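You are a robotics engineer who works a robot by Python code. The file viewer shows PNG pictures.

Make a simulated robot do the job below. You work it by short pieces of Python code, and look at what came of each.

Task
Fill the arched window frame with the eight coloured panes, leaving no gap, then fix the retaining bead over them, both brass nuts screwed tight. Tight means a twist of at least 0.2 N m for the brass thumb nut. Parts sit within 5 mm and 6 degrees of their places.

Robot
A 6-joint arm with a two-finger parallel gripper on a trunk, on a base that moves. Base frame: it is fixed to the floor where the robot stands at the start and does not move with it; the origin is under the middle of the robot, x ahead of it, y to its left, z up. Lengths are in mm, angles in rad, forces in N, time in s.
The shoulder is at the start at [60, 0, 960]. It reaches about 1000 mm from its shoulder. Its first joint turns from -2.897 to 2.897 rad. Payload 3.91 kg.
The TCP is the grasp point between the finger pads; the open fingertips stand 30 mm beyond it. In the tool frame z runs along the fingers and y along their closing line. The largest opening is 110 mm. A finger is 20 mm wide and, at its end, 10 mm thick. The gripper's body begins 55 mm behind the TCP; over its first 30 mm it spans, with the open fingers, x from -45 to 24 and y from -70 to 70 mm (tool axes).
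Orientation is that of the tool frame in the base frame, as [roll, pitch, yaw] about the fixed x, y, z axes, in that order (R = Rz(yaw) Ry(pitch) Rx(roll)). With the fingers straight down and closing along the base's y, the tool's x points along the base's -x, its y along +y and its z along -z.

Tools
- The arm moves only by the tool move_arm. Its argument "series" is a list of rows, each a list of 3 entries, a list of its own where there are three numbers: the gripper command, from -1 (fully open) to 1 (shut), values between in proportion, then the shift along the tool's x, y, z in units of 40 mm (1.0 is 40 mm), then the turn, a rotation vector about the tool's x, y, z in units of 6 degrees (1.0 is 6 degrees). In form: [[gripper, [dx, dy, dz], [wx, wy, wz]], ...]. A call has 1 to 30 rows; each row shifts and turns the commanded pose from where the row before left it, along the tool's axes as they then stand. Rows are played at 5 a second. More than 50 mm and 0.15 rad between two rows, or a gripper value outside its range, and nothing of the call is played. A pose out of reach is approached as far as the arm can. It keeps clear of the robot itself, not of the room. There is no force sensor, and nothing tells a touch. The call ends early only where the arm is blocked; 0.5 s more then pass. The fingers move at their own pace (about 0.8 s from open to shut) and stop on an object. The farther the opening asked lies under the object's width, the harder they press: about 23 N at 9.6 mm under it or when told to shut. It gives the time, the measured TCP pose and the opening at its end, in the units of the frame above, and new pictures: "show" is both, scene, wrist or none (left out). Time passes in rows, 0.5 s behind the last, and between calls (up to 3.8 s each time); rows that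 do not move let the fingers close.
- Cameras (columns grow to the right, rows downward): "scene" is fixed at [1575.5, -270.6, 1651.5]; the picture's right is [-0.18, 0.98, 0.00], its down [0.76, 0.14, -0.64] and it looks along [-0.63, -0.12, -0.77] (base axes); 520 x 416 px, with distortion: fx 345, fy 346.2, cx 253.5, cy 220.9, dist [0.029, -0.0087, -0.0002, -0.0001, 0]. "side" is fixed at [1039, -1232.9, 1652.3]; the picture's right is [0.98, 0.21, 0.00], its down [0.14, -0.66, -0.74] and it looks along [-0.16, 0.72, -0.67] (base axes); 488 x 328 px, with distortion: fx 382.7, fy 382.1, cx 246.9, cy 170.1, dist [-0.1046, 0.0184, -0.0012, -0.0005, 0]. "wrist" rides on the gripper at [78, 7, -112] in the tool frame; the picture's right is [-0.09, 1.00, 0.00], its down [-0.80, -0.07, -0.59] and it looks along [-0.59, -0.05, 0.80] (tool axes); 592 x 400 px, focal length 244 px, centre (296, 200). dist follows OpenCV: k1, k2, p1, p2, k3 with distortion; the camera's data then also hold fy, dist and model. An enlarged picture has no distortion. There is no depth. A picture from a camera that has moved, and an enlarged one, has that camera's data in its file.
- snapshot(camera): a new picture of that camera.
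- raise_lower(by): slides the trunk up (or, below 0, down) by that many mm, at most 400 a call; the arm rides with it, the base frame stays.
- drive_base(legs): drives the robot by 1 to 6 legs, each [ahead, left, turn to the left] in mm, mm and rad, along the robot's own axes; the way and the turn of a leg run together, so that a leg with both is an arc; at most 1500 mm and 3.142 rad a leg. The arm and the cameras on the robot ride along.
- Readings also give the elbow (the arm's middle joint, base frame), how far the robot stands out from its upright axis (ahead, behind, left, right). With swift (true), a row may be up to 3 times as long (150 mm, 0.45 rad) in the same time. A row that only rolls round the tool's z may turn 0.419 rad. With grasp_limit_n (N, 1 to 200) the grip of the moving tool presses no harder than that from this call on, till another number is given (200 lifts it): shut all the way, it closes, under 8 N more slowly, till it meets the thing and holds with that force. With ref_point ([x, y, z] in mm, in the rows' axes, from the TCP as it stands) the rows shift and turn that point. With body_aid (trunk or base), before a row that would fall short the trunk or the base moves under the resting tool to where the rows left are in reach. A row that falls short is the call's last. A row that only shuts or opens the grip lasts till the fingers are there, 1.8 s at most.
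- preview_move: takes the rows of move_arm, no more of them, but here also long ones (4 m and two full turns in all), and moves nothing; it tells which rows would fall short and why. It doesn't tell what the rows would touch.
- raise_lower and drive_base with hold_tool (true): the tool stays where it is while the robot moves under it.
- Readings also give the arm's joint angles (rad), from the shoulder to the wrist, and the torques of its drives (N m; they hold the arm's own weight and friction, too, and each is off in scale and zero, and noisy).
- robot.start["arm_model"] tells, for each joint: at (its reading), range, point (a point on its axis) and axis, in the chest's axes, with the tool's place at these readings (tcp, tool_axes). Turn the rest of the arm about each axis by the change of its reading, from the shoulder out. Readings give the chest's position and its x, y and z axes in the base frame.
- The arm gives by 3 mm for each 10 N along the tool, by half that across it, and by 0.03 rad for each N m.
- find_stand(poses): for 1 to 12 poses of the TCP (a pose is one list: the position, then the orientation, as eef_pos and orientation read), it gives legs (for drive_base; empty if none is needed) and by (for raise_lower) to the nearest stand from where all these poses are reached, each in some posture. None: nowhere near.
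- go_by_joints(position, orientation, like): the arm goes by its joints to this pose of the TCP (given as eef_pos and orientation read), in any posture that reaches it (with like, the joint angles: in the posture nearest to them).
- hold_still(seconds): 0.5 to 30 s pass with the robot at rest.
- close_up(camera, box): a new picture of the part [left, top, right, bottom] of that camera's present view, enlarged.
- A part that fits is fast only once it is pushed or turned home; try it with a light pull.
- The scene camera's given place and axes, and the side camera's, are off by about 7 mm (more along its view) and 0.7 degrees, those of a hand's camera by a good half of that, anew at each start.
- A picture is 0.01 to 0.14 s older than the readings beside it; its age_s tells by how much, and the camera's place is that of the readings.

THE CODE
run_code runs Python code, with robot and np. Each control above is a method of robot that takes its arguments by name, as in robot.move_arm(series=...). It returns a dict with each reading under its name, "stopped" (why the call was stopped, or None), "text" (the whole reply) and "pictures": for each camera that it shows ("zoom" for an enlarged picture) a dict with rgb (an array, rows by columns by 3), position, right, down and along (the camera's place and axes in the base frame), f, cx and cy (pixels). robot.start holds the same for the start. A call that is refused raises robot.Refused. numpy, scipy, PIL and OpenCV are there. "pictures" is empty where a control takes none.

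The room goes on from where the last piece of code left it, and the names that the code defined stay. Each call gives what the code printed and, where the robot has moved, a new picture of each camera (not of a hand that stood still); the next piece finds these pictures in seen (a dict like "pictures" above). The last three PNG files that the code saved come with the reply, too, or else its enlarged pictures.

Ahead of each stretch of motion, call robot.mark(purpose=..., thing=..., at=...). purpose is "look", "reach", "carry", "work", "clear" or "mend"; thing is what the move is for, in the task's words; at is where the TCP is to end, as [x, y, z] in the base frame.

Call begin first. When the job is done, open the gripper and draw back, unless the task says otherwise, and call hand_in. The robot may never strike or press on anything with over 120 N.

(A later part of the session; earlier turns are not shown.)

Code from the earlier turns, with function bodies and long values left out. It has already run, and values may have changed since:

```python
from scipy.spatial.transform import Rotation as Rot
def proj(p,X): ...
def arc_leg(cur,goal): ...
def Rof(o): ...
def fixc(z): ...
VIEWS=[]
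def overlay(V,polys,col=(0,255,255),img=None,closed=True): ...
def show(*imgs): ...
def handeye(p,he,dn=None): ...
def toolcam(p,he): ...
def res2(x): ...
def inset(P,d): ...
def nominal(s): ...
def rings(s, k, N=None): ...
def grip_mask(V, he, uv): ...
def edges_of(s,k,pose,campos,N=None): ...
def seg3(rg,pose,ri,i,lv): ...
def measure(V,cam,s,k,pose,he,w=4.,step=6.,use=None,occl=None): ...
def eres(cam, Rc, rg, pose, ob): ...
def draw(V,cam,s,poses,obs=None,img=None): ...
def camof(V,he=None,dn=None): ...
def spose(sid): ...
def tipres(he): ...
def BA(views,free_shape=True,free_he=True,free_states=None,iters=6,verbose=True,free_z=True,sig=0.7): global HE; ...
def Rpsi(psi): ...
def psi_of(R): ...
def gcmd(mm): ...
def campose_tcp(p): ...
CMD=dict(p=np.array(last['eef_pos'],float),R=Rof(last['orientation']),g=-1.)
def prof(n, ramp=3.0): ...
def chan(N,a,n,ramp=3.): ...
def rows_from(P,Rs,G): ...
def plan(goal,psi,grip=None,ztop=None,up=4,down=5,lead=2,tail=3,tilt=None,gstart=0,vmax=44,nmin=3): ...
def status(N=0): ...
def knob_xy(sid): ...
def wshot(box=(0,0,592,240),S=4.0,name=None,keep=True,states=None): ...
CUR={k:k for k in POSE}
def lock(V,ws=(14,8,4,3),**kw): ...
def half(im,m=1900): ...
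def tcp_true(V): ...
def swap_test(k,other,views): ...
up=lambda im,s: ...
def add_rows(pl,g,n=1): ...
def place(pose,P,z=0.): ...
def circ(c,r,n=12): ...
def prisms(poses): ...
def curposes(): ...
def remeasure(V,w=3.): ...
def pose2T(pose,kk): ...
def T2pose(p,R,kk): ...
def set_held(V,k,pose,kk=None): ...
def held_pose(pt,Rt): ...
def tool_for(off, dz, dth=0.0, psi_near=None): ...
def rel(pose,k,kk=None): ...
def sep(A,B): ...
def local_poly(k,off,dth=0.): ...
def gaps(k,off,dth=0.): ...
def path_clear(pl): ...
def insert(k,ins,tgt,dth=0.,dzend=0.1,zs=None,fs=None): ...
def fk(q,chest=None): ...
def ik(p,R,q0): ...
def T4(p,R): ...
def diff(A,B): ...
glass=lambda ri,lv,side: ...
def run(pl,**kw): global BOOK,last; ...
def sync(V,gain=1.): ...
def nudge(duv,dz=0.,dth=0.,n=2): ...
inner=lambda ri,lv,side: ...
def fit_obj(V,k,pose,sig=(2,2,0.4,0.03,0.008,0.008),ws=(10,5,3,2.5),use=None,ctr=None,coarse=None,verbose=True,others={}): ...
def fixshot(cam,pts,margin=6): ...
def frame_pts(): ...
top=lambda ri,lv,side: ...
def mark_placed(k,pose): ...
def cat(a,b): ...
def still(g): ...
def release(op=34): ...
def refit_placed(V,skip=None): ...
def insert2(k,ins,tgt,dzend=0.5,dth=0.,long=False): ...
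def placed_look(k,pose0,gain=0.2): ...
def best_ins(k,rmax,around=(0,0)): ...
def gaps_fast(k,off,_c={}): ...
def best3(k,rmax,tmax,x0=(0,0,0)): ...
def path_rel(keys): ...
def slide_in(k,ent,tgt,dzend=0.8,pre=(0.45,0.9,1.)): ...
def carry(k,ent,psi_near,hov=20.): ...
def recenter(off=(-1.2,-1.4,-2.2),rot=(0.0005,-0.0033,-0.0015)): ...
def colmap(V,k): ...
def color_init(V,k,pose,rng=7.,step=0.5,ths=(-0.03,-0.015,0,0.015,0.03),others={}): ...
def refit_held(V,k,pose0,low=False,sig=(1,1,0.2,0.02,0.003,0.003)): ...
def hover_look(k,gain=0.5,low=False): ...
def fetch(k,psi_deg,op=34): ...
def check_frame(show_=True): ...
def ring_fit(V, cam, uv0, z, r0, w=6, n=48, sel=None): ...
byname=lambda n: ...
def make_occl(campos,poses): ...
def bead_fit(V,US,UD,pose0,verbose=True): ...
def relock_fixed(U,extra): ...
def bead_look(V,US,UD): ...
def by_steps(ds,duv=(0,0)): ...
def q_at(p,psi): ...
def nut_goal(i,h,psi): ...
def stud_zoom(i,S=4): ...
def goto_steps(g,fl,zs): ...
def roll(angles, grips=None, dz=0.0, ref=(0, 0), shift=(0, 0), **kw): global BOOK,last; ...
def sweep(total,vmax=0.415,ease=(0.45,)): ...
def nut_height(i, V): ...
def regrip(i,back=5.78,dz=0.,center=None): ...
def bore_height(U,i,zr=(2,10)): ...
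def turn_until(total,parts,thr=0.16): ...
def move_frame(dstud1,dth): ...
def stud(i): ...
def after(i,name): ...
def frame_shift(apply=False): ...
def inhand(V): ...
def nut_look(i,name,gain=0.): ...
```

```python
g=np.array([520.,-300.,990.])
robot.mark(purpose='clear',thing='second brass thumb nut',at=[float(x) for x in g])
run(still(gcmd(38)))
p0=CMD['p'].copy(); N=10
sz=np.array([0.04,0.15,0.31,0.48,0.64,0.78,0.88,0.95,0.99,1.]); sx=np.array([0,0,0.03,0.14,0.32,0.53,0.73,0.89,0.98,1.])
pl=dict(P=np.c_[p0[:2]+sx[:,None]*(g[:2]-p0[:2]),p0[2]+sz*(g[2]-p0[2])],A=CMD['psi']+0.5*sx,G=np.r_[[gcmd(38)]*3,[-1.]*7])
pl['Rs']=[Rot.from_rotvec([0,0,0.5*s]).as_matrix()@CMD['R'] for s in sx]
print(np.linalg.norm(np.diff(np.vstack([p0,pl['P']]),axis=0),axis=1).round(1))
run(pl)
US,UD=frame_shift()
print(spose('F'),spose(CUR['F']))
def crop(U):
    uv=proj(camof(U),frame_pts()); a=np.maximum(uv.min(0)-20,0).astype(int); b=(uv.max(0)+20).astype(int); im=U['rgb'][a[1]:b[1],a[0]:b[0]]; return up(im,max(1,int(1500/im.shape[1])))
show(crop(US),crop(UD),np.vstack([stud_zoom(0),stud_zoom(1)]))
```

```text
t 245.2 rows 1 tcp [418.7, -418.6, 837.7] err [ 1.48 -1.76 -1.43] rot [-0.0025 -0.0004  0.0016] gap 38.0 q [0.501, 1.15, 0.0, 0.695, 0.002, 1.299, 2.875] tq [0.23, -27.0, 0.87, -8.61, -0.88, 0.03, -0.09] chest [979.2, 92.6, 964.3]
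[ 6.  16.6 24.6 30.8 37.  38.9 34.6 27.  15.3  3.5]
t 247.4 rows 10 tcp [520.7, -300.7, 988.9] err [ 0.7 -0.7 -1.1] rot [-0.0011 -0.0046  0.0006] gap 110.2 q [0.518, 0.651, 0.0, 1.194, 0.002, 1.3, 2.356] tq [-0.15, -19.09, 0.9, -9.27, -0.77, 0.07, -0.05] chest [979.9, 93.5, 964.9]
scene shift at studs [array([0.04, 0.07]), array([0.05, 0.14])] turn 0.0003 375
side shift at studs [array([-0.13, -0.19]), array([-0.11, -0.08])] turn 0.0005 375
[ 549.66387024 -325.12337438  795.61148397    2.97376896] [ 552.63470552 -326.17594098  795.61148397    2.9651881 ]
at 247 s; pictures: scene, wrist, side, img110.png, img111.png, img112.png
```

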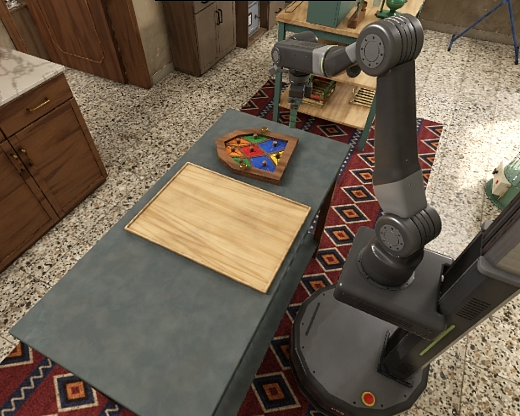

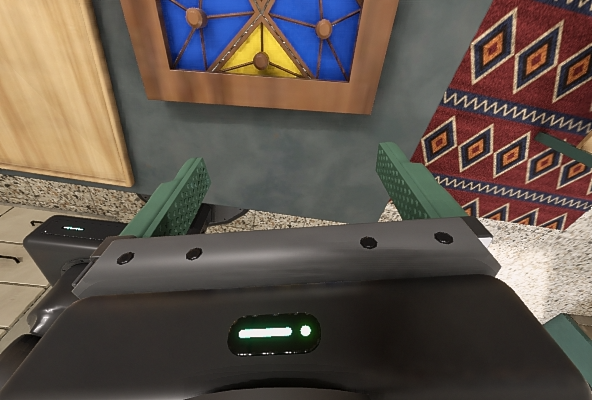

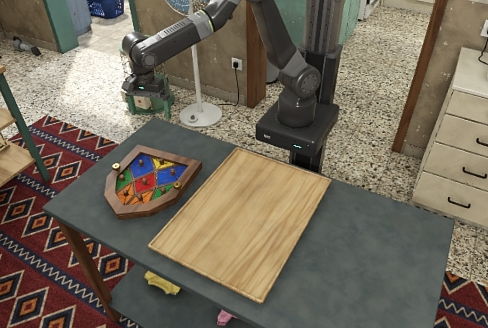

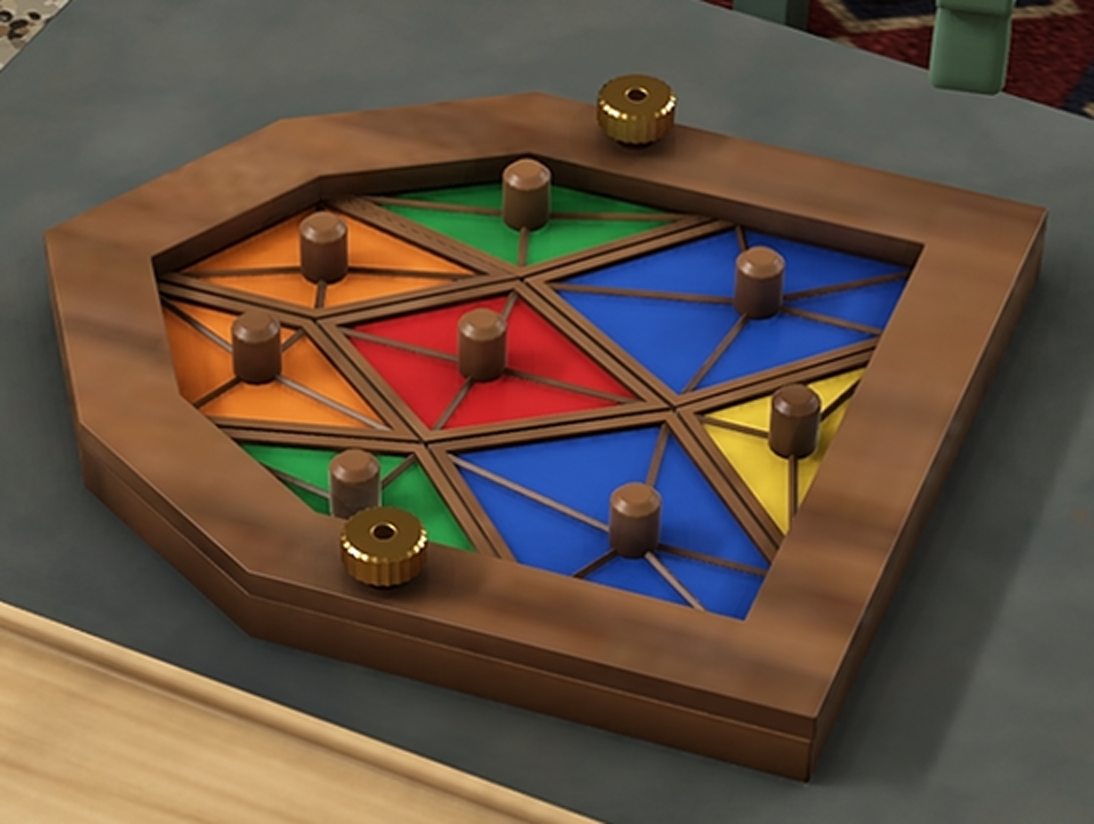

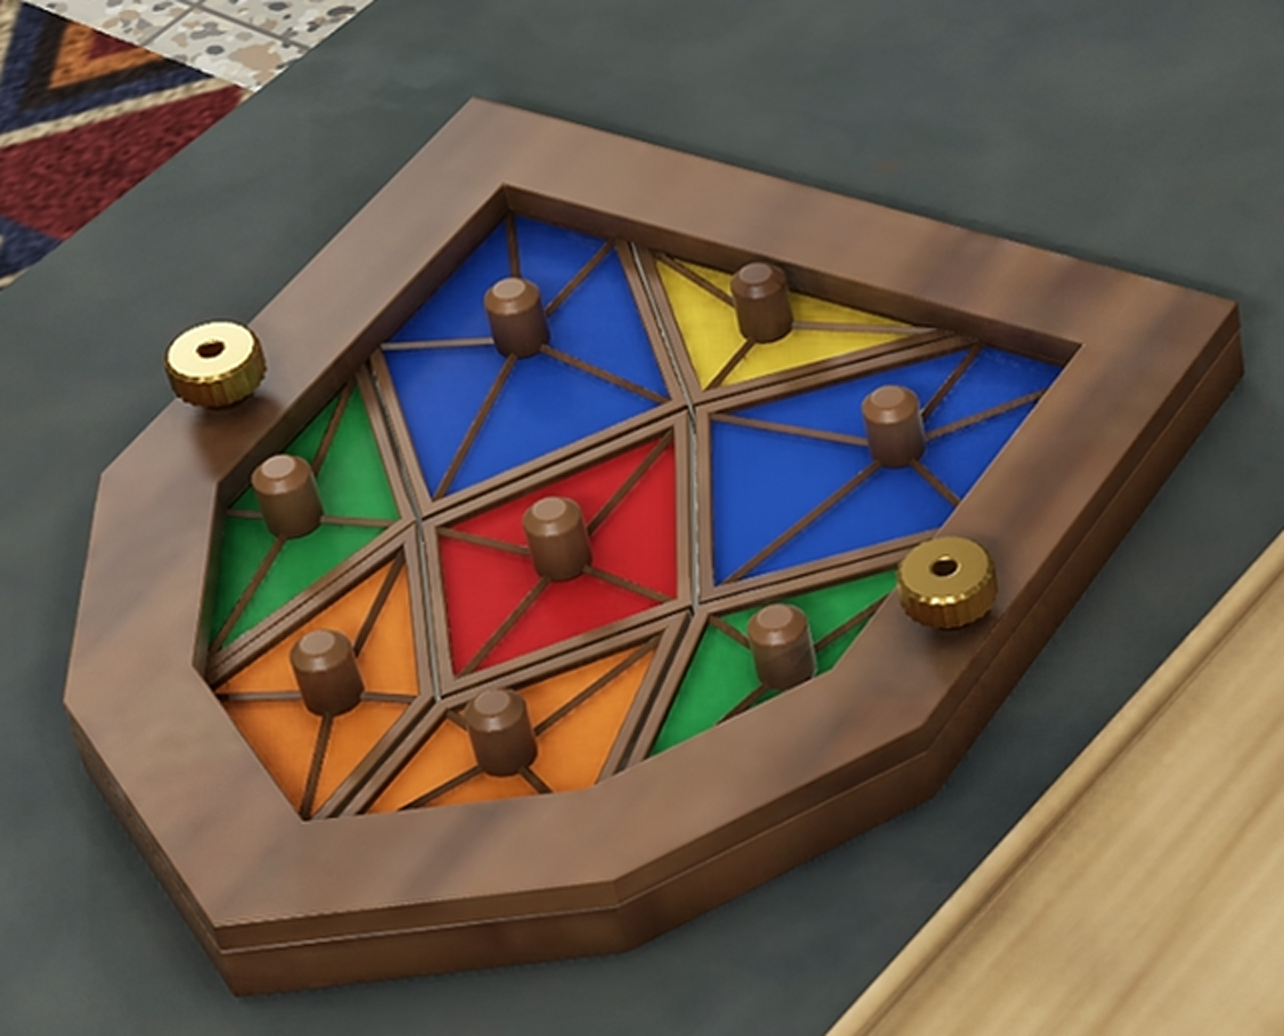

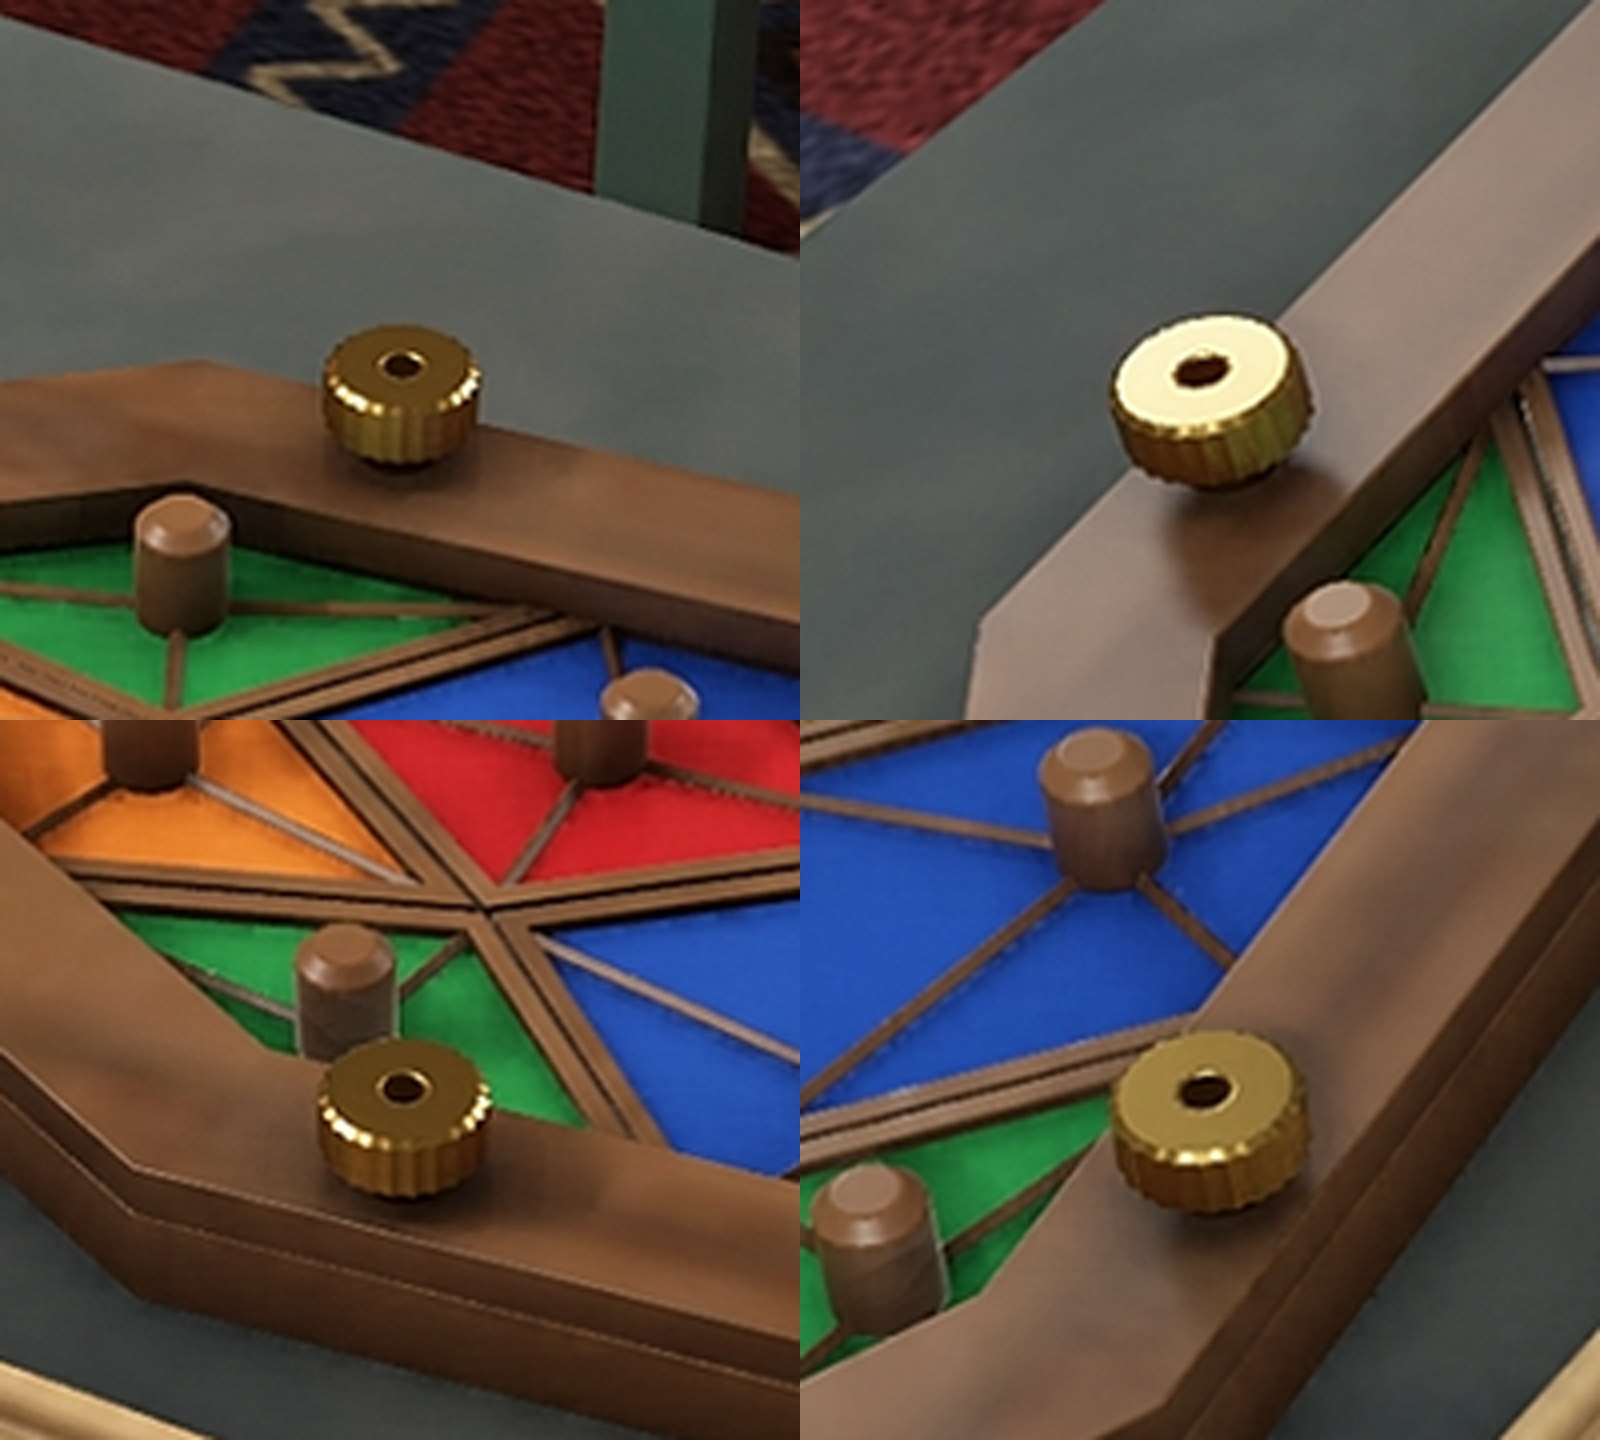

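Request:
hand_in()

```text
Handed in.
```

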